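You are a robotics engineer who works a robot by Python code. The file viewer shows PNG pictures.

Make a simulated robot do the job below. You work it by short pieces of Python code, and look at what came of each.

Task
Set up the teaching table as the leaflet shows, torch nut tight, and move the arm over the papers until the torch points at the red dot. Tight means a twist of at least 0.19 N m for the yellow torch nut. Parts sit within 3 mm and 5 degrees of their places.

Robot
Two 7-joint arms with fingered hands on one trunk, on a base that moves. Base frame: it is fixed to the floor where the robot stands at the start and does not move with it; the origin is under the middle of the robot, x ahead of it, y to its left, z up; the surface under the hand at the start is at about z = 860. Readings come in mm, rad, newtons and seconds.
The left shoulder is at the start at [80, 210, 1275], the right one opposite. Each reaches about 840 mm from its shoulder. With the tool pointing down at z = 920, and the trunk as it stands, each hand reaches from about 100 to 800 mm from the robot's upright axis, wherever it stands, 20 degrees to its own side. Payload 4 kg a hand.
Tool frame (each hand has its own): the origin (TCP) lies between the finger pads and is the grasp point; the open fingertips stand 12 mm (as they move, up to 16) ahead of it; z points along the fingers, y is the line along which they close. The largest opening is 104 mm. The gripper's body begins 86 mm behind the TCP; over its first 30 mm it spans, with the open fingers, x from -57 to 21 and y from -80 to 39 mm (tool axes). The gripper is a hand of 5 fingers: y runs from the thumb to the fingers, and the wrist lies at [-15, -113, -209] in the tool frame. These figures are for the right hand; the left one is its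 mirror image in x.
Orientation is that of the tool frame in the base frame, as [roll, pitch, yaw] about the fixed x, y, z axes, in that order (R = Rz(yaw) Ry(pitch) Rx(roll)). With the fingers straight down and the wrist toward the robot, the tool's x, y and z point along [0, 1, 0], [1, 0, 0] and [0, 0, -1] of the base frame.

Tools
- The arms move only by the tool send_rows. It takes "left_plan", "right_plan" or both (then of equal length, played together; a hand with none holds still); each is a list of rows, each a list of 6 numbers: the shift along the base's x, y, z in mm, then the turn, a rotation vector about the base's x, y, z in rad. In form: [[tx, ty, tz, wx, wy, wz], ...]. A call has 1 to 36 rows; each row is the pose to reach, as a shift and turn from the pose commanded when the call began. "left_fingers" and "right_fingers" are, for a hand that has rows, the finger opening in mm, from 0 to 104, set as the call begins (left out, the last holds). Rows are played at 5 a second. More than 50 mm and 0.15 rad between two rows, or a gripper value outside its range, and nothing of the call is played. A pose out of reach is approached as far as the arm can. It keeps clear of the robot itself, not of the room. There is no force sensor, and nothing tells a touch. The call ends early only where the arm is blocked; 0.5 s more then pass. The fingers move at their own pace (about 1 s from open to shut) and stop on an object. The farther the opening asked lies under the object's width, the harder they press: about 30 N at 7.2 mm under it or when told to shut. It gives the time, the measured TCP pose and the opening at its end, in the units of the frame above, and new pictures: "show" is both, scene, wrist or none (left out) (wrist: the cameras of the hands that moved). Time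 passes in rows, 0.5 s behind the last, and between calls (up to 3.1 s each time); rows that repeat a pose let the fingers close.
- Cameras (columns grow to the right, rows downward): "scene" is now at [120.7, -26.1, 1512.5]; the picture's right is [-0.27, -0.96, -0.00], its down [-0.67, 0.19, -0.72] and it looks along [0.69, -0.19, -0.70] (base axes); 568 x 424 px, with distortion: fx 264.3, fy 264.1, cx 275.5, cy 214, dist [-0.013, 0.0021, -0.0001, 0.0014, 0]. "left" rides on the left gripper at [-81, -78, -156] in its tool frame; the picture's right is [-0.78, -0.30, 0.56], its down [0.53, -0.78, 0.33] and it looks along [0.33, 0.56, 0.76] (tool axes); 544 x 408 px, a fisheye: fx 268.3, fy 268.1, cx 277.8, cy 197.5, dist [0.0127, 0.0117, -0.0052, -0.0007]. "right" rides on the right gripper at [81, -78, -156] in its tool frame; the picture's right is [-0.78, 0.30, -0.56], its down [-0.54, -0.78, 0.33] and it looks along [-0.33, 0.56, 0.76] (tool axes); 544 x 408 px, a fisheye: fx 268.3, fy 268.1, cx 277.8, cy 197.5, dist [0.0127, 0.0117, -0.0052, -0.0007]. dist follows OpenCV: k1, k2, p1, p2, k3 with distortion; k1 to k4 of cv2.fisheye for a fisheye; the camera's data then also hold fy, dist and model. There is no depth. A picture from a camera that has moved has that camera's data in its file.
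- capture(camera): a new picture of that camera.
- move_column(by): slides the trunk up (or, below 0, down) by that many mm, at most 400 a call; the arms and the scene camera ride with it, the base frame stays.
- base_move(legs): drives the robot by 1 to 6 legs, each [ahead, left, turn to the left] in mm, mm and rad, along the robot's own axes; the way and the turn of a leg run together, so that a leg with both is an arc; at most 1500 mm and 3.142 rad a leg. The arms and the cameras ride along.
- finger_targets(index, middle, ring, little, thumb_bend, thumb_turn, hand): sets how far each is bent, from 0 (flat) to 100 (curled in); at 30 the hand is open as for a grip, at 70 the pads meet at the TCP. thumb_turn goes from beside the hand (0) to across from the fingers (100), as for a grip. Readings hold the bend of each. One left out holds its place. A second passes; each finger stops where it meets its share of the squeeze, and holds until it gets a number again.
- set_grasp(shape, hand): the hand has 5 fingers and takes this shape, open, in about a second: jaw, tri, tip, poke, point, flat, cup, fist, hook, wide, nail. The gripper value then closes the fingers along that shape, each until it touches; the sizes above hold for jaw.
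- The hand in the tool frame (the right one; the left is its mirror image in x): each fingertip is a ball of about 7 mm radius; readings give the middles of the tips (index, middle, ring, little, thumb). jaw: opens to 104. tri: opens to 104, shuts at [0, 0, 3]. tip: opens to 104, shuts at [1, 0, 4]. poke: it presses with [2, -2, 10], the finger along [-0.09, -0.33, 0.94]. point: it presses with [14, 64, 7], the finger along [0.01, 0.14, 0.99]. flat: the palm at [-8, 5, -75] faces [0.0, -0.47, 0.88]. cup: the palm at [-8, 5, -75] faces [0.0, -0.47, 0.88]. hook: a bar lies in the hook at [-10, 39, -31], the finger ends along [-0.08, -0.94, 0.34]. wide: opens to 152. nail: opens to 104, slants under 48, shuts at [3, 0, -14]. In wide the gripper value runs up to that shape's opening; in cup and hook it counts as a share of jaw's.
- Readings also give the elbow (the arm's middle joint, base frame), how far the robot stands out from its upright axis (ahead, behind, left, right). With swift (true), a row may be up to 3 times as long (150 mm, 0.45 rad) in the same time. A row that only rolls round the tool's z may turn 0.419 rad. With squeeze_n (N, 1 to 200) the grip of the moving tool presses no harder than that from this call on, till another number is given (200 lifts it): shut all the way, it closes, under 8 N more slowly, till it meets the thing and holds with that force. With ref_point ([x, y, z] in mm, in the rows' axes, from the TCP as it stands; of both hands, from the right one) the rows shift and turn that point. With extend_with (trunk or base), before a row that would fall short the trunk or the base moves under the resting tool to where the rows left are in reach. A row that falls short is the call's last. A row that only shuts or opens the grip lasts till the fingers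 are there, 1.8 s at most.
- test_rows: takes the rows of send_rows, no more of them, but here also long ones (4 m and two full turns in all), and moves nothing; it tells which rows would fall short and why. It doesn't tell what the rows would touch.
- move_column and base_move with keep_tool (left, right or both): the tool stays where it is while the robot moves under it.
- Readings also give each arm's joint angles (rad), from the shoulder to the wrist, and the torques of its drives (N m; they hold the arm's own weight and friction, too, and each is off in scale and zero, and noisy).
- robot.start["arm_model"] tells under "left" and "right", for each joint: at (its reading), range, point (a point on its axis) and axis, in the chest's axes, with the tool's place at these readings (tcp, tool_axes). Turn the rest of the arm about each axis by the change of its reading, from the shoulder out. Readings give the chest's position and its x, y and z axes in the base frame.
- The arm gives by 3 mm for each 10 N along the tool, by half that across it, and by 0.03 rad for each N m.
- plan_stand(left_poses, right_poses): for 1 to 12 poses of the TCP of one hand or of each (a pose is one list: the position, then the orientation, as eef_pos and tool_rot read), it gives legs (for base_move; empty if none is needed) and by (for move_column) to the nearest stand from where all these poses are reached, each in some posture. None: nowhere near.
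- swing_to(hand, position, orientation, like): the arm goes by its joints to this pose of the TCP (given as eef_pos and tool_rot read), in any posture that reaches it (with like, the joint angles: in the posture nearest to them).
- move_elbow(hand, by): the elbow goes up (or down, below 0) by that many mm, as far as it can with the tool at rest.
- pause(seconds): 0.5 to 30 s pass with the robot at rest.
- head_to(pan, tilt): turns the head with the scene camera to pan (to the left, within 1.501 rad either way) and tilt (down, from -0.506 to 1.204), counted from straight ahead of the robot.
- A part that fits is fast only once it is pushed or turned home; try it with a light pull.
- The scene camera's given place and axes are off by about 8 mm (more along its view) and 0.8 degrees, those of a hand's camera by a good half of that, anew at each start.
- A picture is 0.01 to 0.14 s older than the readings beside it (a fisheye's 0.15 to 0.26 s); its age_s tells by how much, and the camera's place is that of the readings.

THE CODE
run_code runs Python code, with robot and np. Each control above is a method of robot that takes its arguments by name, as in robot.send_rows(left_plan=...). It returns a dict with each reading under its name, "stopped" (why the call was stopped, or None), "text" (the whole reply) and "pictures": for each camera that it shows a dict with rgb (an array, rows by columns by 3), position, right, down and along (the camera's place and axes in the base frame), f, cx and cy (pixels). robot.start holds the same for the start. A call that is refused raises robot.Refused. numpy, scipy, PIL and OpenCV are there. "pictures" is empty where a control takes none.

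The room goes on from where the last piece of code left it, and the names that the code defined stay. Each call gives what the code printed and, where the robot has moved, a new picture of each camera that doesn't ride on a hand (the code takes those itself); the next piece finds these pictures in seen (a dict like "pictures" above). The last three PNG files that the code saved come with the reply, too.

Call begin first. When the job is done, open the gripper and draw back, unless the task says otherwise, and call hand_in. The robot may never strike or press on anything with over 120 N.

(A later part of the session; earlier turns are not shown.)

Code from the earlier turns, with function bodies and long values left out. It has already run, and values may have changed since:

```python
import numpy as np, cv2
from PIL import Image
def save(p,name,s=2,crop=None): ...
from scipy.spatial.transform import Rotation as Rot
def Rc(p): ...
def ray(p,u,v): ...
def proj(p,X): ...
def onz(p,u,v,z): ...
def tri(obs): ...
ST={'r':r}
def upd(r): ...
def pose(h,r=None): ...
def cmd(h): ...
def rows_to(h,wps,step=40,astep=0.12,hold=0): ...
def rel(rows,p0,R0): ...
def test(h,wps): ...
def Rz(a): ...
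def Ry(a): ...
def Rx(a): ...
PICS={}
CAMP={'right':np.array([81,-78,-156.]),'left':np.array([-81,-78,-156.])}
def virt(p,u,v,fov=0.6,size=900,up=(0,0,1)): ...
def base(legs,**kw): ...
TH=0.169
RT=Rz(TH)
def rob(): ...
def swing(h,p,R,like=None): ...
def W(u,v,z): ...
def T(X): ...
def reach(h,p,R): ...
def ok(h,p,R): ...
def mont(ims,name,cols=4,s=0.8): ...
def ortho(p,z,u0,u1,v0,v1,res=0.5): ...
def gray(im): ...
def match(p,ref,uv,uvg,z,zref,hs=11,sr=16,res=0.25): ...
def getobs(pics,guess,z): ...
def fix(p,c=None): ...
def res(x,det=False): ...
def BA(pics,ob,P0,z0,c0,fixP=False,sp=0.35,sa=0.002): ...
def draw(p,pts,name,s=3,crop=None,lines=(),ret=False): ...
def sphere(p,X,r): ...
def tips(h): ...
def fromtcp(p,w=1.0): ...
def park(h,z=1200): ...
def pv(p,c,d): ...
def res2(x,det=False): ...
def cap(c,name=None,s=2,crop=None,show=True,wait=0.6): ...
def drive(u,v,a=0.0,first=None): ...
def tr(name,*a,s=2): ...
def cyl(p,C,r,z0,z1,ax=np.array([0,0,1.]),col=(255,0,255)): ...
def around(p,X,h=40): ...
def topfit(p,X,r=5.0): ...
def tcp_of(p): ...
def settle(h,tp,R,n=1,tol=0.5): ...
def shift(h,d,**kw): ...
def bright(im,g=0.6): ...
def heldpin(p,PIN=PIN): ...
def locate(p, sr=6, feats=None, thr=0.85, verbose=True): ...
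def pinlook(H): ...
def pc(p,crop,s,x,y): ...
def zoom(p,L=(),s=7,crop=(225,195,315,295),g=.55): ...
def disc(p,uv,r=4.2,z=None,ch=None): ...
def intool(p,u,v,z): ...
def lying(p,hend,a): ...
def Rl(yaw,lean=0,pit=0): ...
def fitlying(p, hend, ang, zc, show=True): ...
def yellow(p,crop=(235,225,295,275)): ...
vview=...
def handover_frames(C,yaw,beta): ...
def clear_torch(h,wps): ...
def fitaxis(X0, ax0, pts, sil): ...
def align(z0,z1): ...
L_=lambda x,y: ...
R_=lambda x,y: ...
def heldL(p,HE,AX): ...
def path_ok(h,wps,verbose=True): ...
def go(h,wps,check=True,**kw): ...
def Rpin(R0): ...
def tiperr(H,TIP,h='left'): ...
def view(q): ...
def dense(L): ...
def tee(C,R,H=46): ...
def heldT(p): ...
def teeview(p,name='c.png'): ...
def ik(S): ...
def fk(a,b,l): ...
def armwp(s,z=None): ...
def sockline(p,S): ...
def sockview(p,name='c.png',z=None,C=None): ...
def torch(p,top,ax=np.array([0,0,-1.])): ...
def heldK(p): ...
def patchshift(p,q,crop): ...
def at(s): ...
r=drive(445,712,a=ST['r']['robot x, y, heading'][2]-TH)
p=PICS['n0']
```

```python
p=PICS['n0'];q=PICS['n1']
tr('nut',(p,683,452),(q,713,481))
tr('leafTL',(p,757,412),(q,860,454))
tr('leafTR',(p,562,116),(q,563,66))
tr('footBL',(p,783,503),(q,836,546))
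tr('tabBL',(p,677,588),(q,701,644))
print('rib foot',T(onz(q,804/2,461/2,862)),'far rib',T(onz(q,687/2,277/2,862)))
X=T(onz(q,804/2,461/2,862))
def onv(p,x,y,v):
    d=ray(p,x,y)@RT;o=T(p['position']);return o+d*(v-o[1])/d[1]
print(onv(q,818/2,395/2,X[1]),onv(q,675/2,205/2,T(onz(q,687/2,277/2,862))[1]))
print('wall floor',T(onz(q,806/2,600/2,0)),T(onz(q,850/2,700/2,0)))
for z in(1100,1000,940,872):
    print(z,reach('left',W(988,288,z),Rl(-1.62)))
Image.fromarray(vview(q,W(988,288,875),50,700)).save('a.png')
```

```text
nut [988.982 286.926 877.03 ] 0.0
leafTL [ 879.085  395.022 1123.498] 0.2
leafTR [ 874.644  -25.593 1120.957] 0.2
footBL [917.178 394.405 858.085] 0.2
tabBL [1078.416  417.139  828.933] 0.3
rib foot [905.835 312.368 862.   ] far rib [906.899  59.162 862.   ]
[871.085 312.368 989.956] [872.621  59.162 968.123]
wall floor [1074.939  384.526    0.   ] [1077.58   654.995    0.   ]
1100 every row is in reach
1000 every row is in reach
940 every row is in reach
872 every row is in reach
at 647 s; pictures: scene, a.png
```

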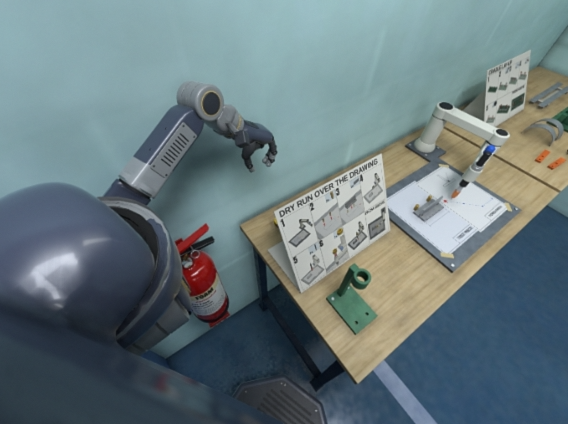

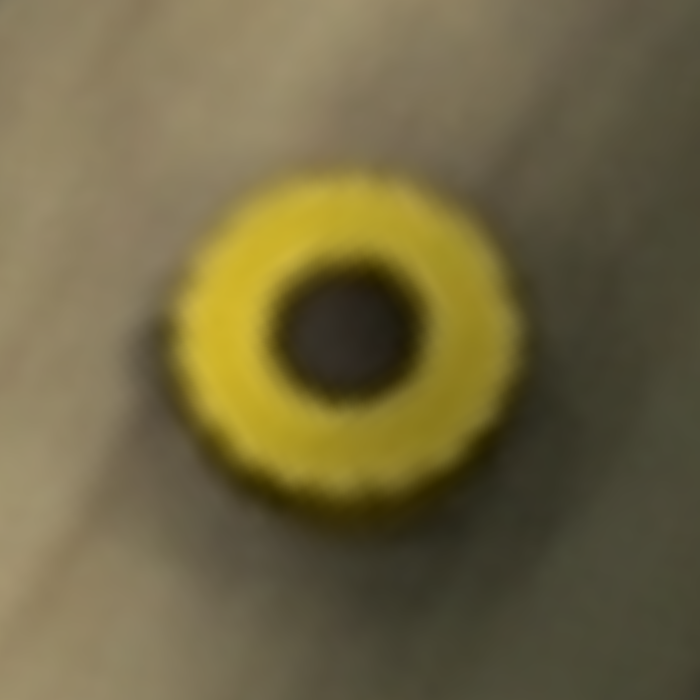

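```python
def segd(P,A,B):
    P,A,B=map(lambda x:np.array(x,float),(P,A,B));t=np.clip((P-A)@(B-A)/((B-A)@(B-A)),0,1);return np.linalg.norm(P-A-t*(B-A))
def fkj(h,q=None):
    M=robot.start['arm_model'][h];r=ST['r'];q=np.array(r[h+'_joint angles'] if q is None else q)
    P=np.array(M['point']+[M['tcp']],float);A=np.array(M['axis'],float)
    for i in range(7):
        Rq=Rot.from_rotvec(A[i]/np.linalg.norm(A[i])*(q[i]-M['at'][i])).as_matrix()
        P[i+1:]=P[i]+(P[i+1:]-P[i])@Rq.T;A[i+1:]=A[i+1:]@Rq.T
    C=np.array(r['chest axes']);return np.array(r['chest position'])+P@C,A@C
def clr(h='left'):
    P,A=fkj(h);P=np.array([T(x) for x in P])
    t,R=pose(h);cam=T(t+R@CAMP[h])
    print('sh',P[1].round(),'elb',P[3].round(),'wr',P[5].round(),'j7',P[6].round(),'cam',cam.round(),'| fore-leafcorner',segd([879,395,1123],P[3],P[5]).round(),'fore-ext',segd([982,553,1085],P[3],P[5]).round(),segd([1000,640,1080],P[3],P[5]).round(),'cam-leaf',segd(cam,[879,395,1123],[728,395,865]).round())
RN=Rl(-1.60)
go('left',(W(988,380,1120),RN),fing=72);clr()
go('left',(W(988,380,1040),RN));clr()
p=cap('left','n2',s=2)
```

```text
left at [ 982.873  381.519 1121.8  ] err [-5.127  1.519  1.8  ] [ 0.    -0.004  0.002] grip 72.7 elb [ 887.  761. 1252.] t 648.2
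sh [ 668.  712. 1450.] elb [ 885.  763. 1248.] wr [1000.  498. 1332.] j7 [ 999.  456. 1276.] cam [ 903.  462. 1278.] | fore-leafcorner 262.0 fore-ext 221.0 213.0 cam-leaf 170.0
left at [ 984.948  382.383 1042.2  ] err [-3.052  2.383  2.2  ] [ 0.    -0.004  0.002] grip 72.7 elb [ 860.  759. 1224.] t 649.1
sh [ 668.  712. 1450.] elb [ 859.  761. 1223.] wr [1002.  498. 1252.] j7 [1001.  456. 1196.] cam [ 905.  462. 1198.] | fore-leafcorner 206.0 fore-ext 161.0 173.0 cam-leaf 104.0
at 650 s; pictures: scene, n2.png
```

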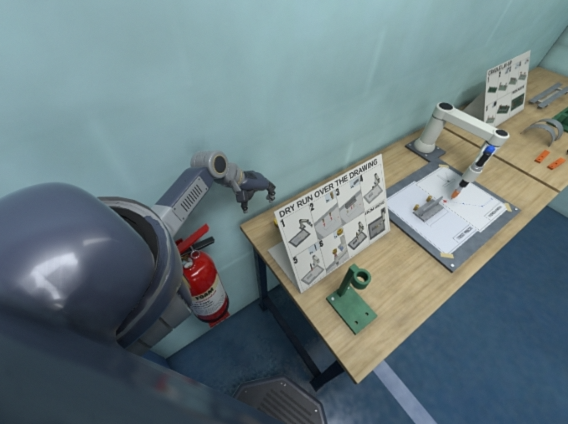

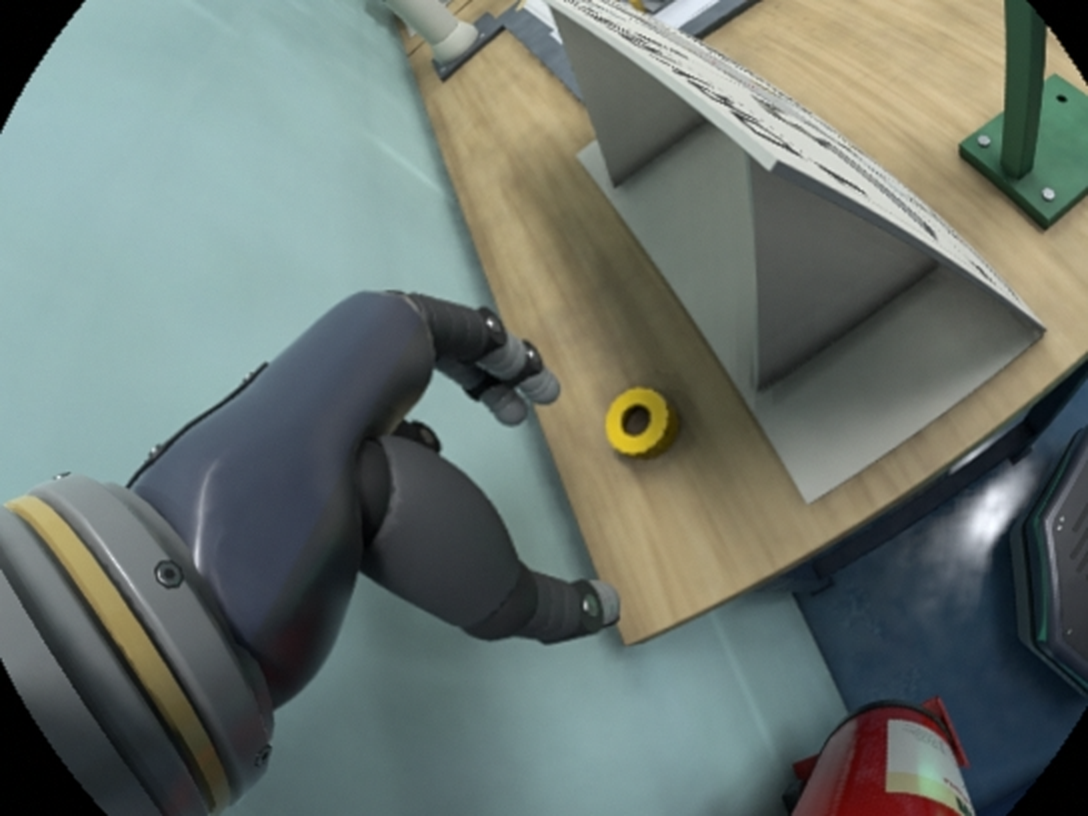

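```python
go('left',(W(990,352,970),RN),step=25);clr()
p=cap('left','n3',s=2)
go('left',(W(990,330,925),RN),step=20);clr()
q=cap('left','n4',s=2)
```

```text
left at [985.869 352.705 971.7  ] err [-4.131  0.705  1.7  ] [ 0.002 -0.004  0.001] grip 72.7 elb [ 856.  729. 1217.] t 650.8
sh [ 670.  710. 1450.] elb [ 859.  729. 1217.] wr [1005.  468. 1181.] j7 [1004.  426. 1126.] cam [ 906.  433. 1128.] | fore-leafcorner 157.0 fore-ext 108.0 143.0 cam-leaf 47.0
left at [986.715 329.127 927.8  ] err [-3.285 -0.873  2.8  ] [ 0.002 -0.004  0.001] grip 72.7 elb [ 857.  694. 1216.] t 652.4
sh [ 669.  710. 1450.] elb [ 859.  695. 1217.] wr [1005.  445. 1137.] j7 [1004.  403. 1082.] cam [ 907.  409. 1084.] | fore-leafcorner 136.0 fore-ext 85.0 137.0 cam-leaf 46.0
at 653 s; pictures: scene, n3.png, n4.png
```

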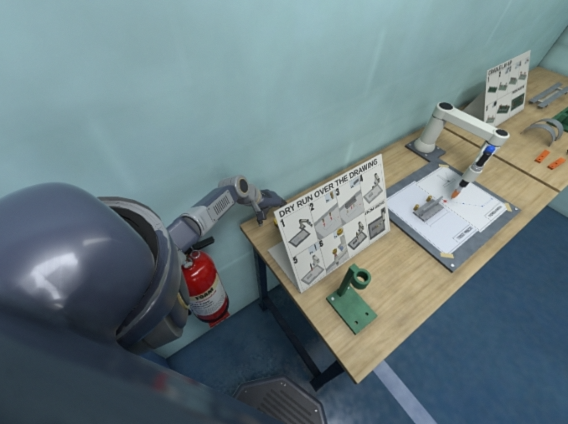

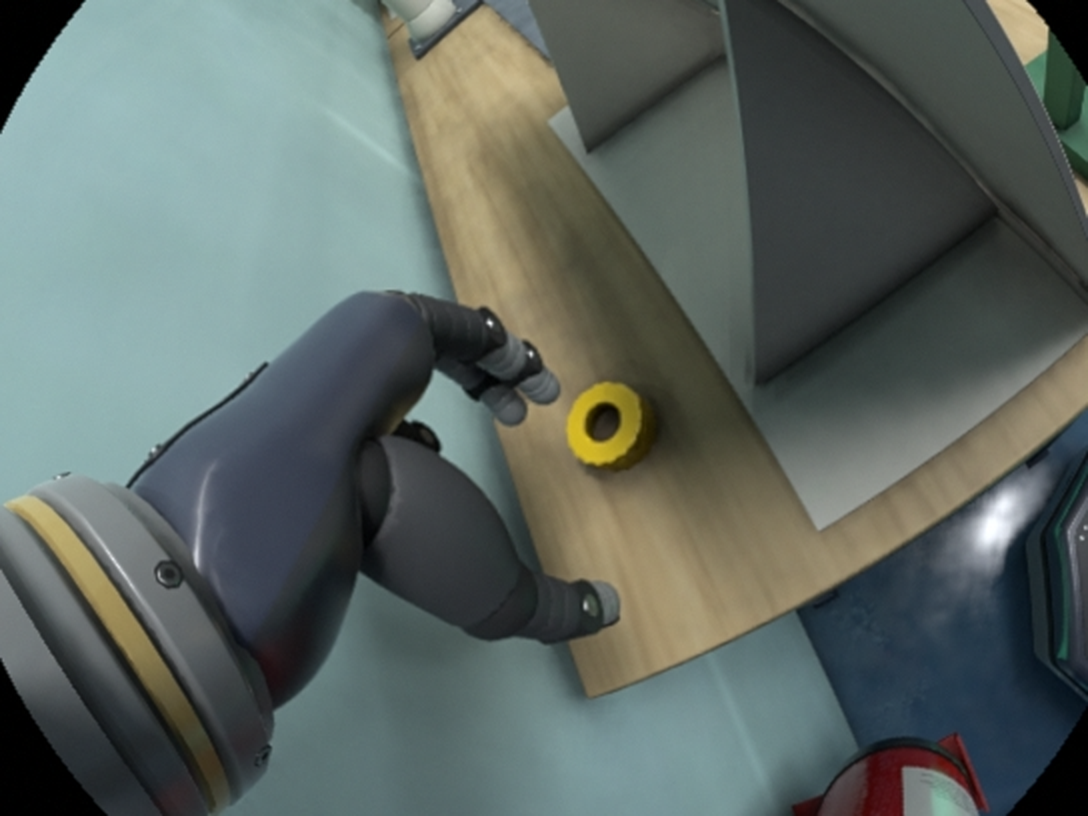

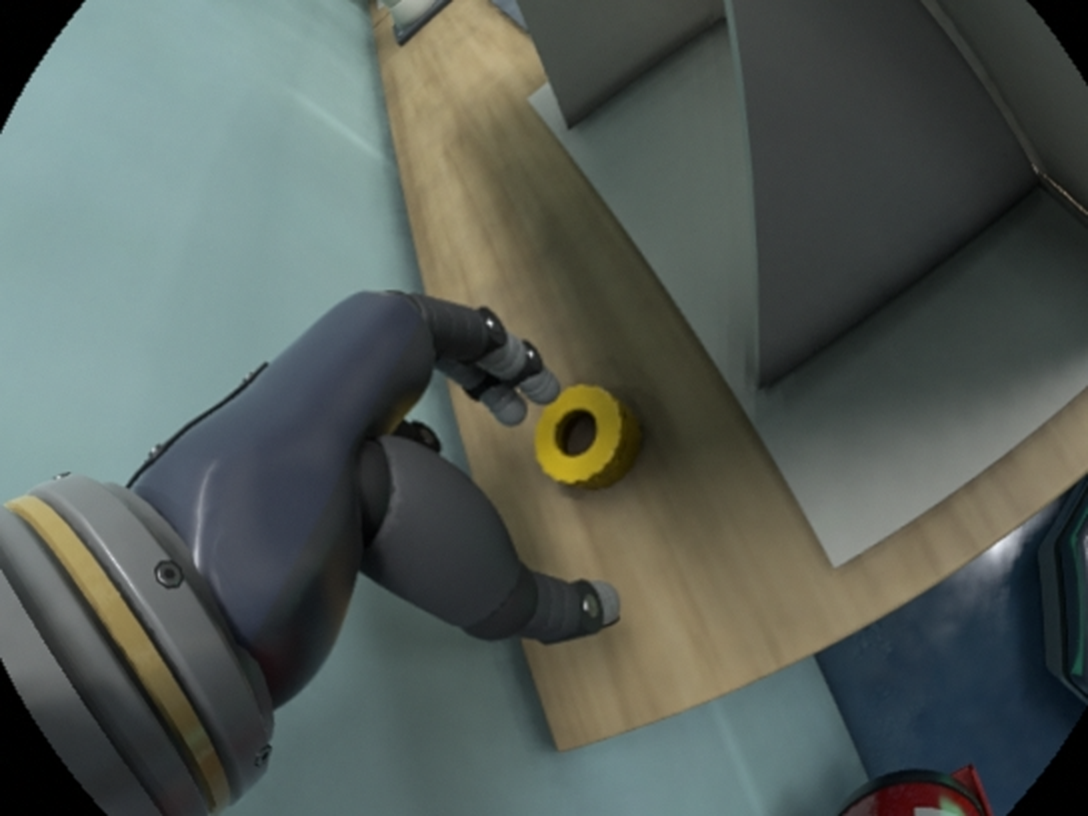

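```python
P_=PICS
N=tr('nut hole',(P_['n0'],683,452),(P_['n1'],713,481),(P_['n2'],636,420),(P_['n3'],603,422),(P_['n4'],576,433))
def nutL(p,top,ax=np.array([0,0,-1.]),r=25,h=22,ri=12):
    return cyl(p,top,r,0,h,ax)+cyl(p,top,ri,0,0.01,ax,(0,255,255))[:1]
ims=[]
for n in('n2','n3','n4'):
    p=P_[n];X=W(*N)
    ims+= [bright(vview(p,X-[0,0,8],42,500),.7),bright(vview(p,X-[0,0,8],42,500,nutL(p,X,h=N[2]-859.5)),.7)]
mont(ims[::2]+ims[1::2],'a.png',3,1)
```

```text
nut hole [987.782 289.521 883.945] 0.6
at 653 s; pictures: a.png
```

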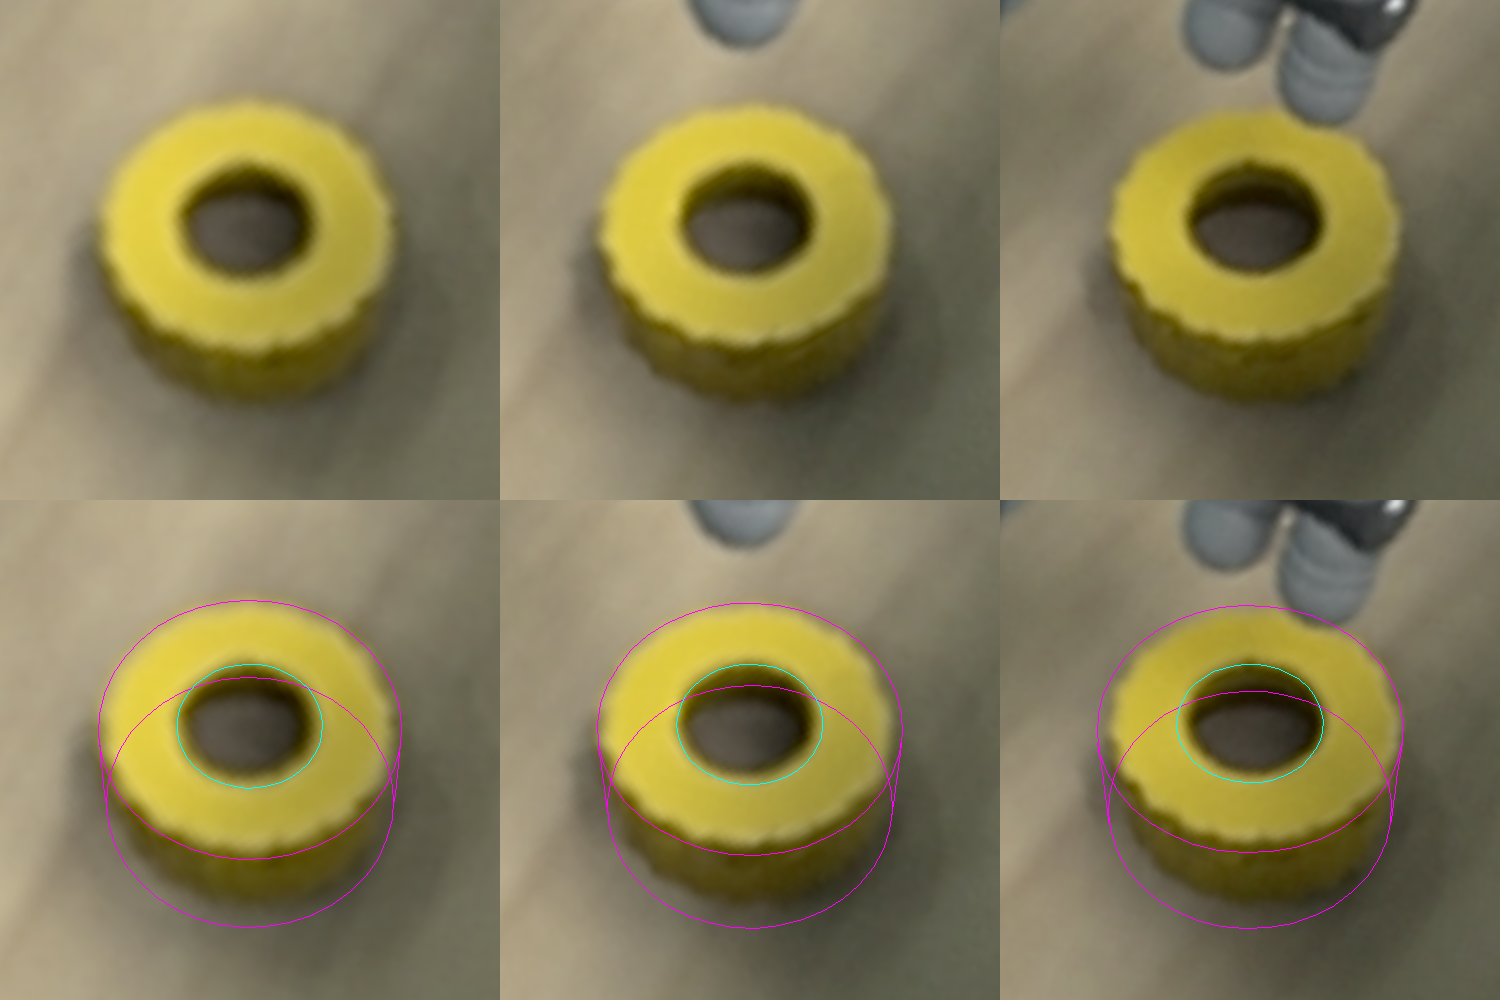

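```python
def nutL(p,top,ax=np.array([0,0,-1.]),r=24.3,h=20,ri=11):
    return cyl(p,top,r,0,h,ax)+cyl(p,top,ri,0,0.01,ax,(0,255,255))[:1]
ims=[]
for n,px in(('n2',(636,420)),('n3',(603,422)),('n4',(576,433))):
    p=P_[n];X=onz(p,px[0]/2-.25,px[1]/2-.25,879.5);print(T(X))
    ims+= [bright(vview(p,X-[0,0,8],36,500,nutL(p,X)),.7)]
mont(ims,'a.png',3,1)
# table height from foot corner
tr('foot corner',(P_['n0'],783,503),(P_['n1'],836,546),(P_['n2'],808,503),(P_['n3'],819,530),(P_['n4'],835,567))
tr('tab corner',(P_['n0'],677,588),(P_['n1'],701,644),(P_['n2'],628,644),(P_['n3'],589,697),(P_['n4'],559,750))
```

```text
[989.286 287.316 879.5  ]
[989.783 287.036 879.5  ]
[989.231 286.325 879.5  ]
foot corner [918.863 392.967 851.873] 1.3
tab corner [1069.699  418.96   856.741] 1.5
at 653 s; pictures: a.png
```

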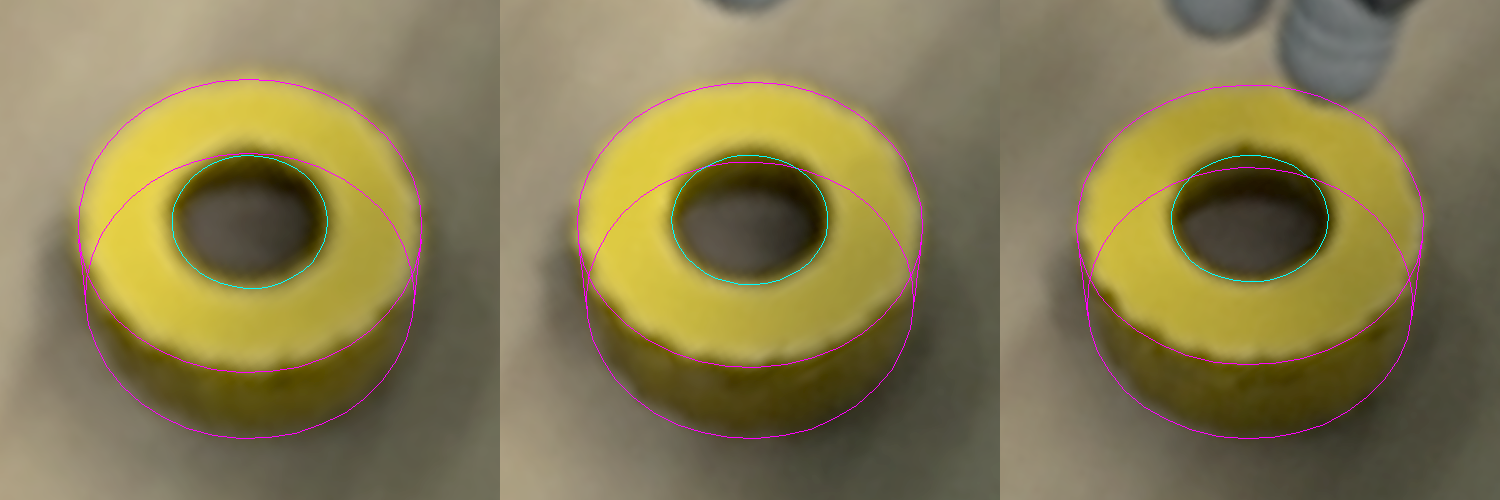

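```python
NUT=np.array([989.3,286.7,879.5])
go('left',[(W(992,305,905),RN),(W(992,287,898),RN)],step=12,fing=66);clr()
p=settle('left',W(989.3,286.7,898),RN,n=1)
PICS['n5']=p;save(p,'n5.png',2)
print(ST['r']['left_fingertips'])
X=W(*NUT)
Image.fromarray(bright(vview(p,X,60,800,nutL(p,X)),.7)).save('a.png')
```

```text
left at [988.9   286.045 901.   ] err [-3.1   -0.955  3.   ] [ 0.    -0.004  0.001] grip 67.9 elb [ 860.  635. 1227.] t 654.5
sh [ 669.  710. 1450.] elb [ 860.  635. 1230.] wr [1007.  401. 1112.] j7 [1006.  359. 1056.] cam [ 909.  366. 1057.] | fore-leafcorner 112.0 fore-ext 100.0 164.0 cam-leaf 66.0
settled err [1.021 0.903 0.632] [ 0.     0.005 -0.001] cmd off [ 2.724 -0.109 -2.399]
[[-8.0, 39.8, 3.9], [9.4, 40.8, 4.0], [24.3, -7.1, -55.2], [35.6, -8.0, -62.4], [-0.3, -41.1, 3.3]]
at 656 s; pictures: scene, n5.png, a.png
```

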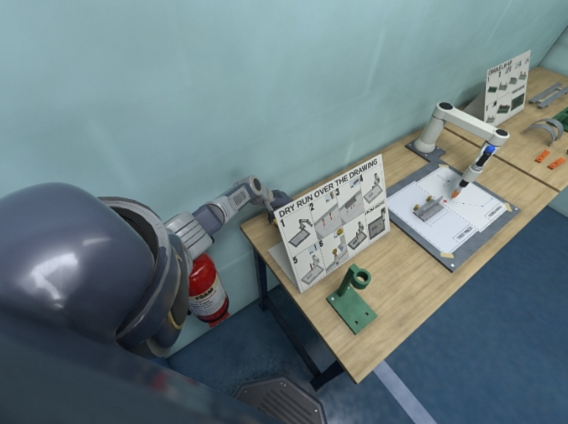

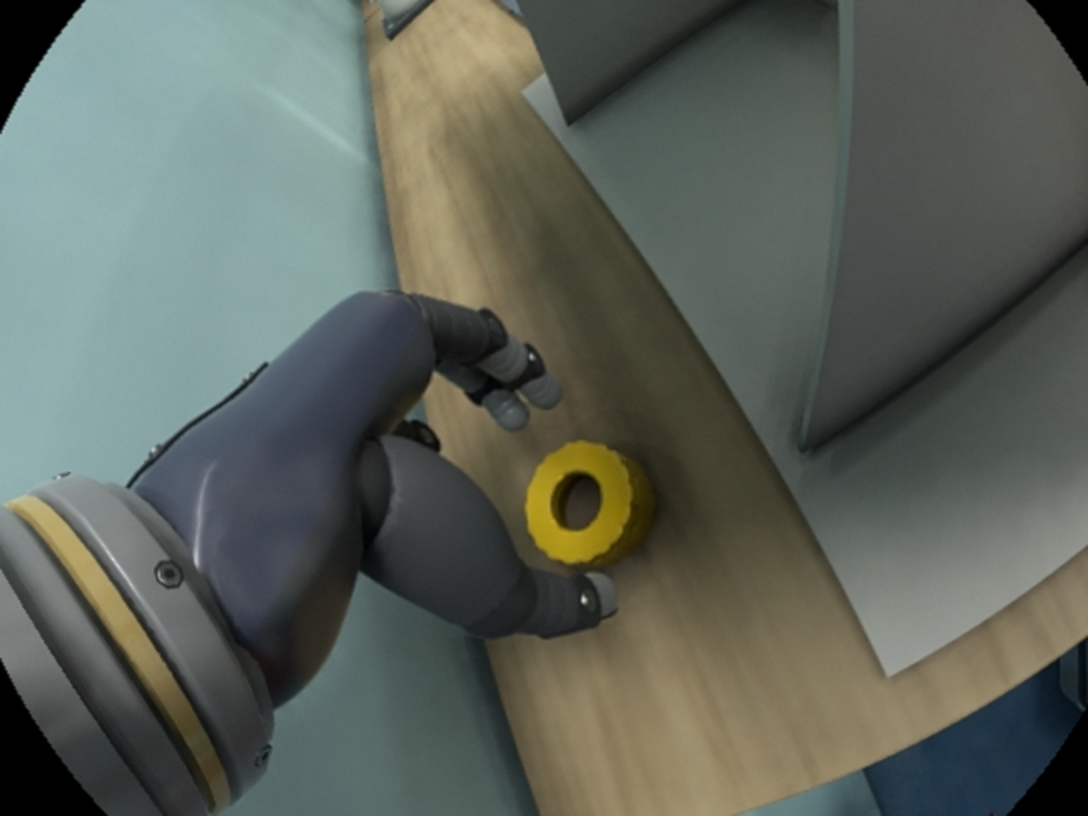

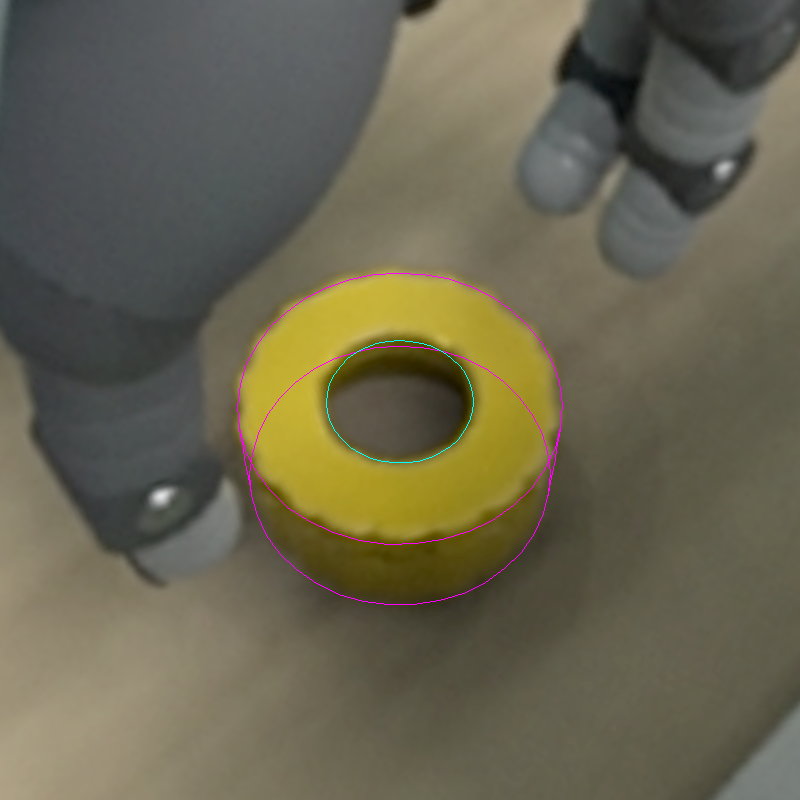

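```python
shift('left',[0.6,0.6,-22.5],step=8)
p=settle('left',W(989.3,287,875),RN,n=1,tol=0.8)
clr()
X=W(*NUT);PICS['n6']=p
Image.fromarray(bright(vview(p,X,60,800,nutL(p,X)),.7)).save('a.png')
```

```text
left at [988.544 287.526 875.   ] err [-4.08   0.335  1.899] [ 0.001 -0.01   0.002] grip 67.9 elb [ 852.  615. 1232.] t 657.2
settled err [ 0.946  0.23  -0.301] [ 0.    -0.005  0.004] cmd off [ 3.74   0.093 -1.446]
sh [ 669.  712. 1450.] elb [ 852.  613. 1233.] wr [1010.  404. 1086.] j7 [1008.  361. 1031.] cam [ 911.  367. 1032.] | fore-leafcorner 110.0 fore-ext 95.0 168.0 cam-leaf 78.0
at 659 s; pictures: scene, a.png
```

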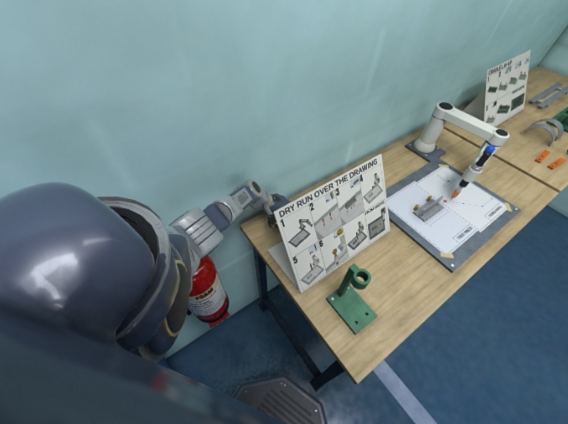

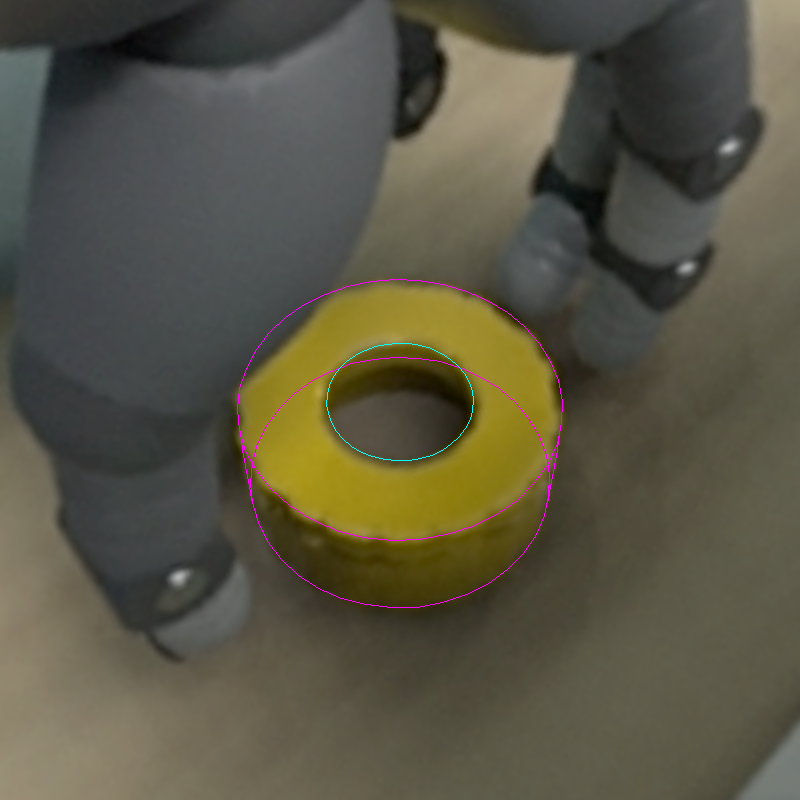

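```python
r=go('left',(None,None),hold=3,fing=52,squeeze_n=20)
r=go('left',(None,None),hold=5,fing=40)
print(r['left_fingertips'])
p=cap('left','n7',show=False)
print(ST['r']['left_fingertips'],ST['r']['left_grip_width'])
X=W(*NUT)
Image.fromarray(bright(vview(p,X,60,800,nutL(p,X)),.7)).save('a.png')
```

```text
left at [988.427 286.836 875.7  ] err [-4.613 -0.256  2.146] [ 0.002 -0.003 -0.001] grip 51.2 elb [ 852.  613. 1235.] t 660.4
left at [988.443 286.935 875.7  ] err [-4.597 -0.158  2.146] [ 0.002 -0.003 -0.001] grip 40.1 elb [ 852.  613. 1235.] t 662.5
[[-9.2, 27.3, 4.3], [9.9, 27.3, 3.9], [25.6, -4.9, -64.7], [37.2, -5.5, -70.6], [-0.3, -27.6, 2.9]]
[[-9.2, 27.3, 4.3], [9.9, 27.3, 3.9], [25.4, -5.0, -63.4], [36.1, -6.1, -67.7], [-0.3, -27.6, 2.9]] 41.5
at 663 s; pictures: scene, a.png
```

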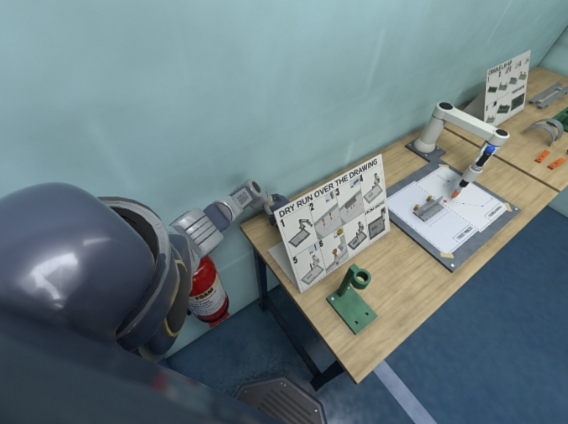

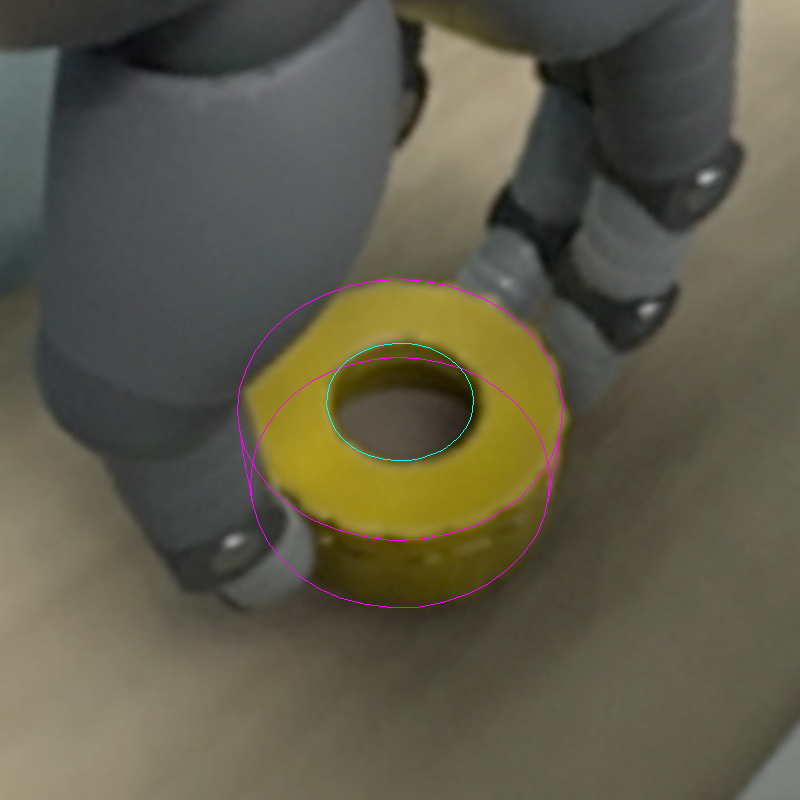

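```python
r=go('left',(None,None),hold=4,fing=35)
print(r['left_fingertips'])
p=cap('left','n7',show=False)
print(ST['r']['left_fingertips'],ST['r']['left_grip_width'])
a=zoom(p,crop=(225,175,335,285),g=.7)
shift('left',[0,0,12],step=4)
q=cap('left','n8',show=False)
print(ST['r']['left_fingertips'],ST['r']['left_grip_width'])
mont([a,zoom(q,crop=(225,175,335,285),g=.7)],'a.png',2,1)
```

```text
left at [988.477 287.132 875.8  ] err [-4.563  0.04   2.246] [ 0.002 -0.003 -0.001] grip 39.1 elb [ 852.  614. 1232.] t 664.6
[[-8.8, 26.5, 3.4], [8.7, 27.4, 3.7], [25.3, -3.8, -64.8], [37.1, -4.6, -69.8], [-0.3, -27.6, 2.9]]
[[-8.8, 26.5, 3.4], [8.3, 26.8, 4.4], [25.3, -3.8, -64.8], [37.1, -4.6, -69.8], [-0.3, -27.6, 2.9]] 38.3
left at [989.282 287.096 888.1  ] err [-3.758  0.004  2.546] [ 0.002 -0.003 -0.001] grip 38.4 elb [ 856.  622. 1233.] t 666.2
[[-8.8, 26.5, 3.4], [9.3, 27.1, 4.0], [25.3, -3.8, -64.8], [37.1, -4.6, -69.8], [-0.3, -27.6, 2.9]] 38.4
at 667 s; pictures: scene, a.png
```

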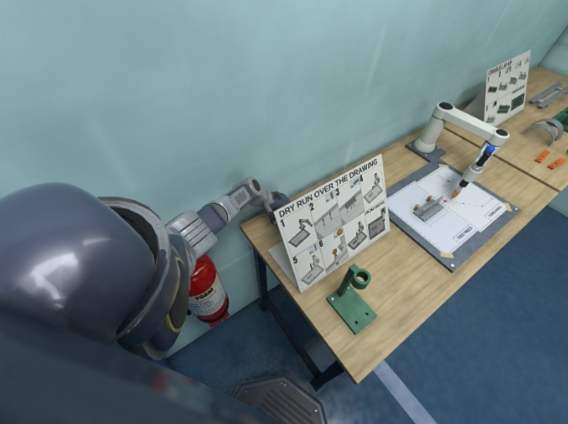

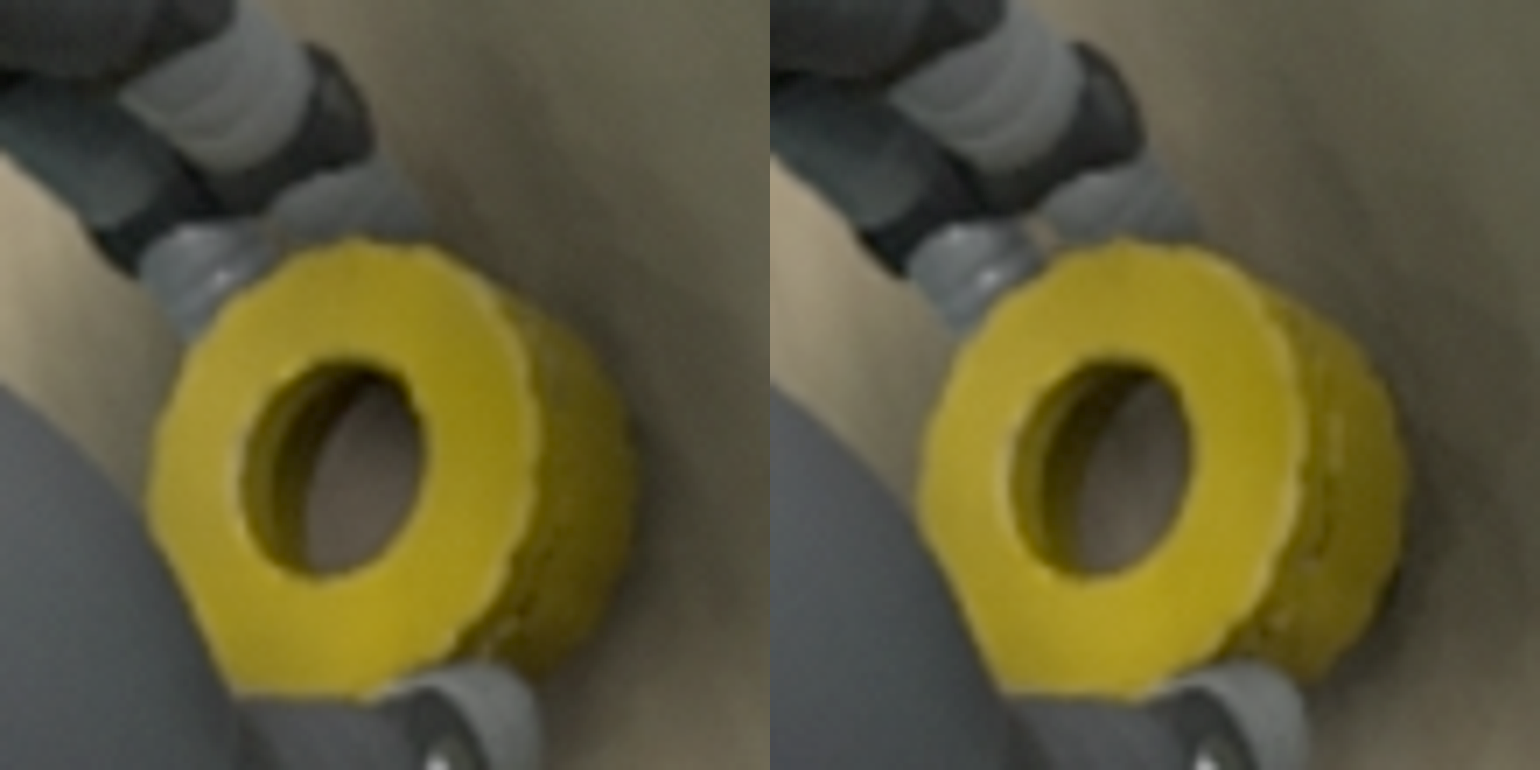

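```python
ims=[zoom(PICS['n8'],crop=(225,175,335,285),g=.7,s=5)]
go('left',[(W(992,287,898),RN),(W(992,305,905),RN),(W(991,330,923),RN)],step=12);clr()
q=cap('left',wait=.5);ims.append(zoom(q,crop=(225,175,335,285),g=.7,s=5))
q=cap('left','n9',wait=3,show=False);ims.append(zoom(q,crop=(225,175,335,285),g=.7,s=5))
print(ST['r']['left_fingertips'],ST['r']['left_grip_width'])
mont(ims,'a.png',3,1)
```

```text
left at [987.196 330.161 925.7  ] err [-3.804  0.161  2.7  ] [-0.004 -0.003 -0.005] grip 38.7 elb [ 857.  692. 1216.] t 668.8
sh [ 668.  710. 1450.] elb [ 857.  695. 1216.] wr [1005.  446. 1136.] j7 [1004.  404. 1080.] cam [ 908.  411. 1081.] | fore-leafcorner 135.0 fore-ext 84.0 137.0 cam-leaf 49.0
[[-8.4, 27.3, 4.0], [9.3, 27.1, 4.0], [25.3, -3.8, -64.8], [37.1, -4.6, -69.8], [0.4, -28.3, 2.7]] 38.4
at 672 s; pictures: scene, a.png
```

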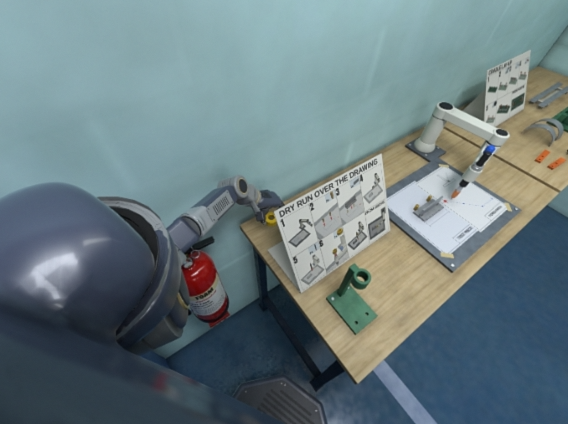

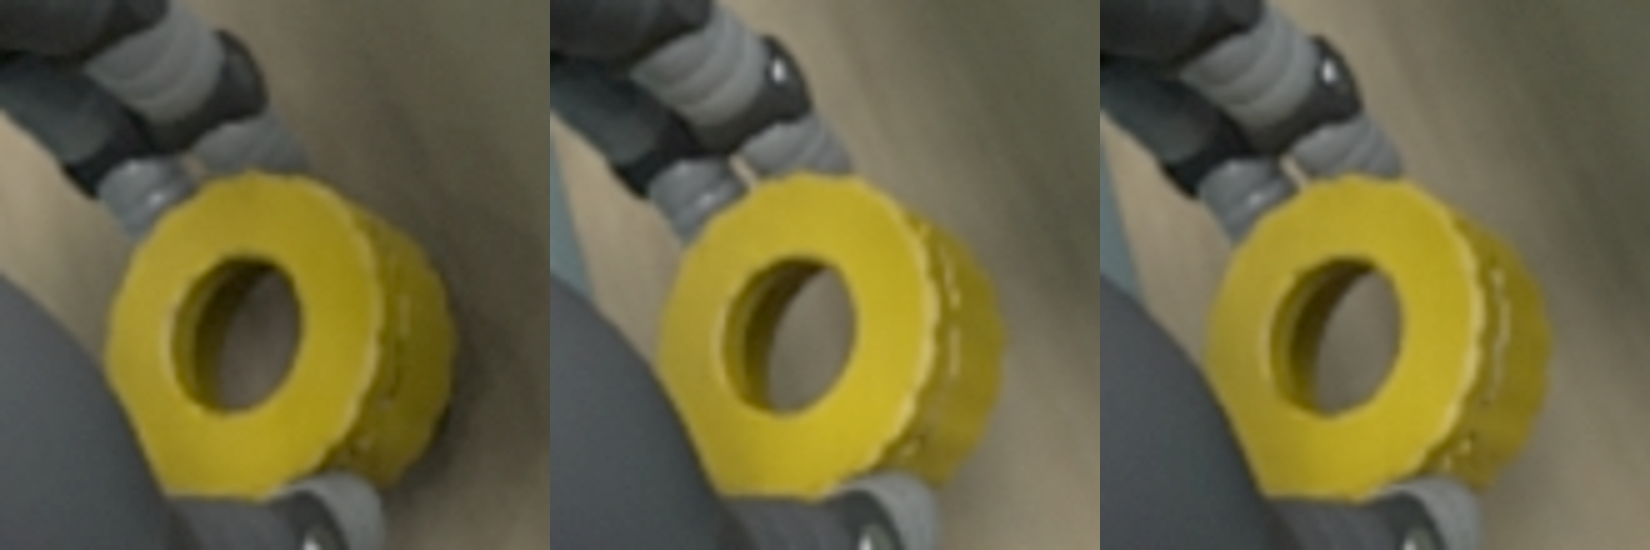

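```python
go('left',[(W(991,352,970),RN),(W(986,380,1040),RN),(W(975,385,1200),RN),(W(900,400,1250),RN)],step=35);clr()
q=cap('left','n10',wait=.5,show=False);ims.append(zoom(q,crop=(225,175,335,285),g=.7,s=5))
print(ST['r']['left_fingertips'],ST['r']['left_grip_width'])
mont(ims[1:],'a.png',3,1)
```

```text
left at [ 895.79   398.509 1251.6  ] err [-4.21  -1.491  1.6  ] [-0.006 -0.005 -0.003] grip 38.5 elb [ 916.  763. 1292.] t 675.4
sh [ 669.  713. 1451.] elb [ 918.  767. 1292.] wr [ 914.  518. 1462.] j7 [ 912.  476. 1406.] cam [ 817.  480. 1407.] | fore-leafcorner 351.0 fore-ext 299.0 260.0 cam-leaf 303.0
[[-8.4, 27.3, 4.0], [9.3, 27.1, 4.0], [25.3, -3.8, -64.8], [37.1, -4.6, -69.8], [0.0, -27.5, 2.8]] 38.5
at 676 s; pictures: scene, a.png
```

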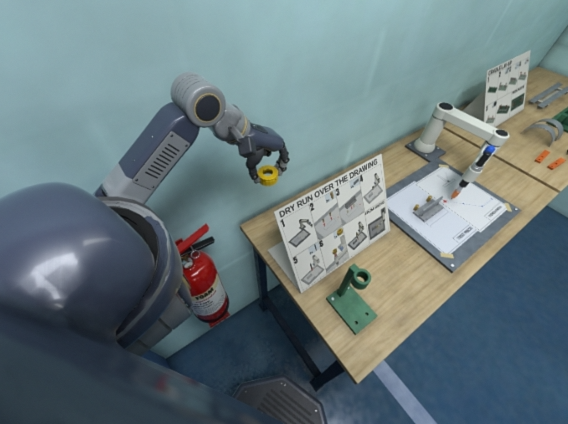

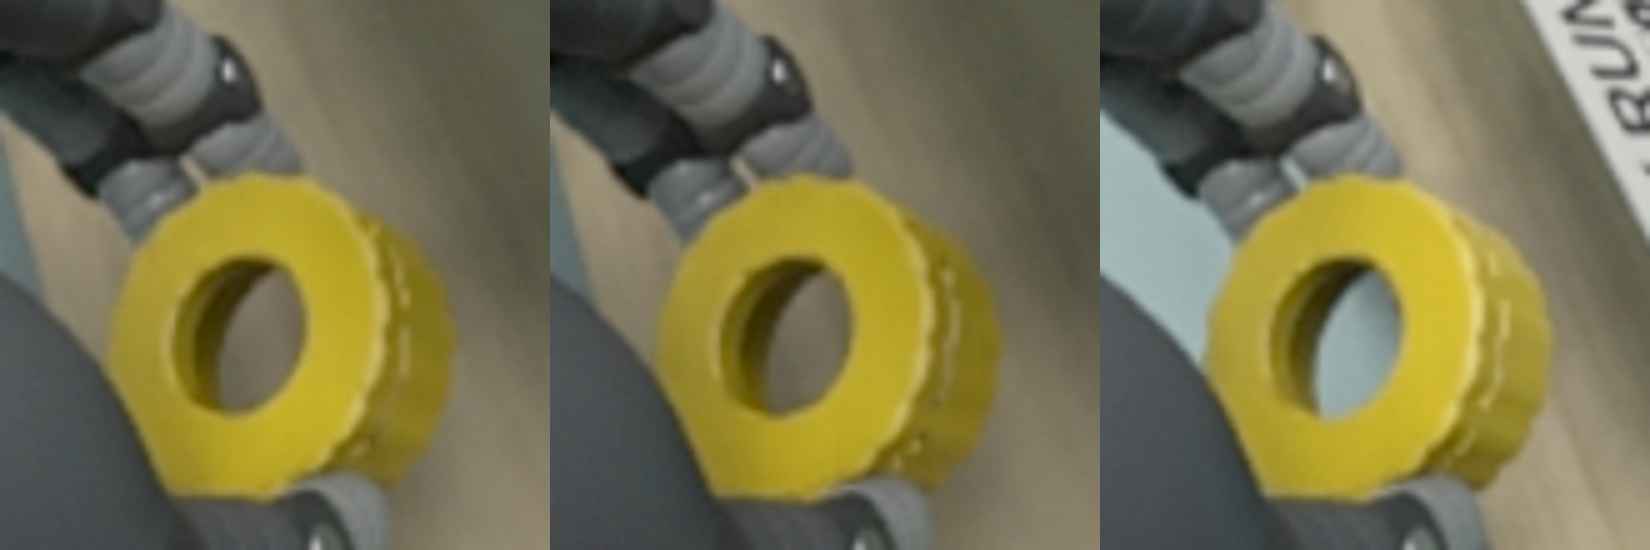

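```python
go('left',(W(820,420,1260),RN),step=35)
r=drive(110,690,a=ST['r']['robot x, y, heading'][2]-TH)
r=base([[0,0,TH-ST['r']['robot x, y, heading'][2]]])
print(T(r['left_eef_pos']),T(r['right_eef_pos']),r['left_grip_width'])
r=upd(robot.head_to(pan=-0.5,tilt=0.8))
q=cap('left','n11',wait=0,show=False);ims.append(zoom(q,crop=(225,175,335,285),g=.7,s=5))
mont(ims[-3:],'a.png',3,1)
```

```text
left at [ 815.748  421.093 1262.2  ] err [-4.252  1.093  2.2  ] [-0.004 -0.005 -0.003] grip 38.5 elb [ 916.  757. 1287.] t 677.0
base [90.9, 147.3, -1.041] out [467.0, 270.0, 535.0, 543.0] t 679.8
T [114.134 689.121   0.   ]
base [93.1, 148.4, 0.189] out [467.0, 270.0, 536.0, 542.0] t 683.5
[ 512.24   943.789 1261.8  ] [ 449.601  315.676 1329.8  ] 38.2
at 685 s; pictures: scene, a.png
```

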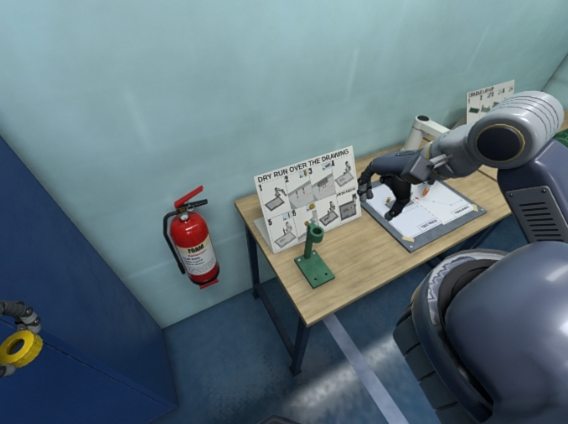

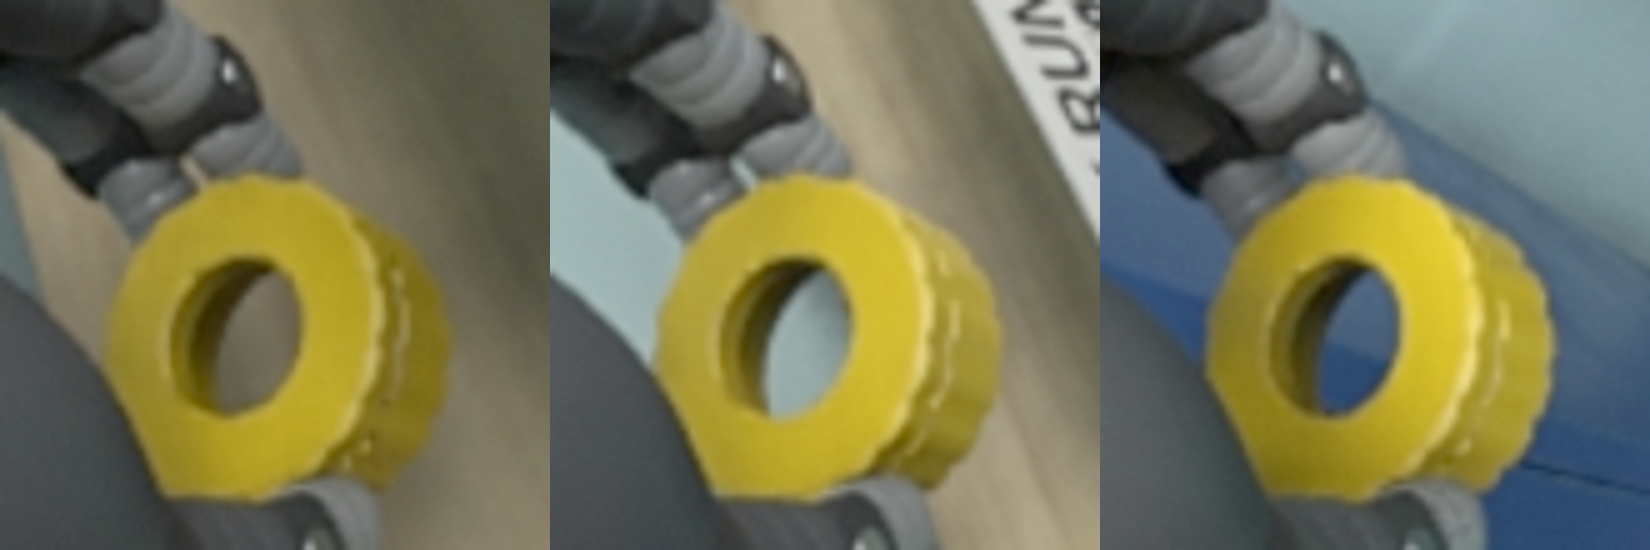

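```python
r=drive(125,-440)
r=upd(robot.head_to(pan=0.1,tilt=0.9))
p=cap('scene','s7',wait=0)
q=cap('left','n12',wait=0)
print(T(r['left_eef_pos']),r['left_grip_width'],r['left_joint angles'])
```

```text
base [281.8, -976.1, 0.172] out [467.0, 270.0, 537.0, 541.0] t 691.8
T [ 113.362 -450.384    0.   ]
[ 514.751 -205.609 1261.1  ] 37.9 [1.337, 1.03, -1.129, 2.185, 1.161, -1.573, 0.188]
at 693 s; pictures: scene, s7.png, n12.png
```

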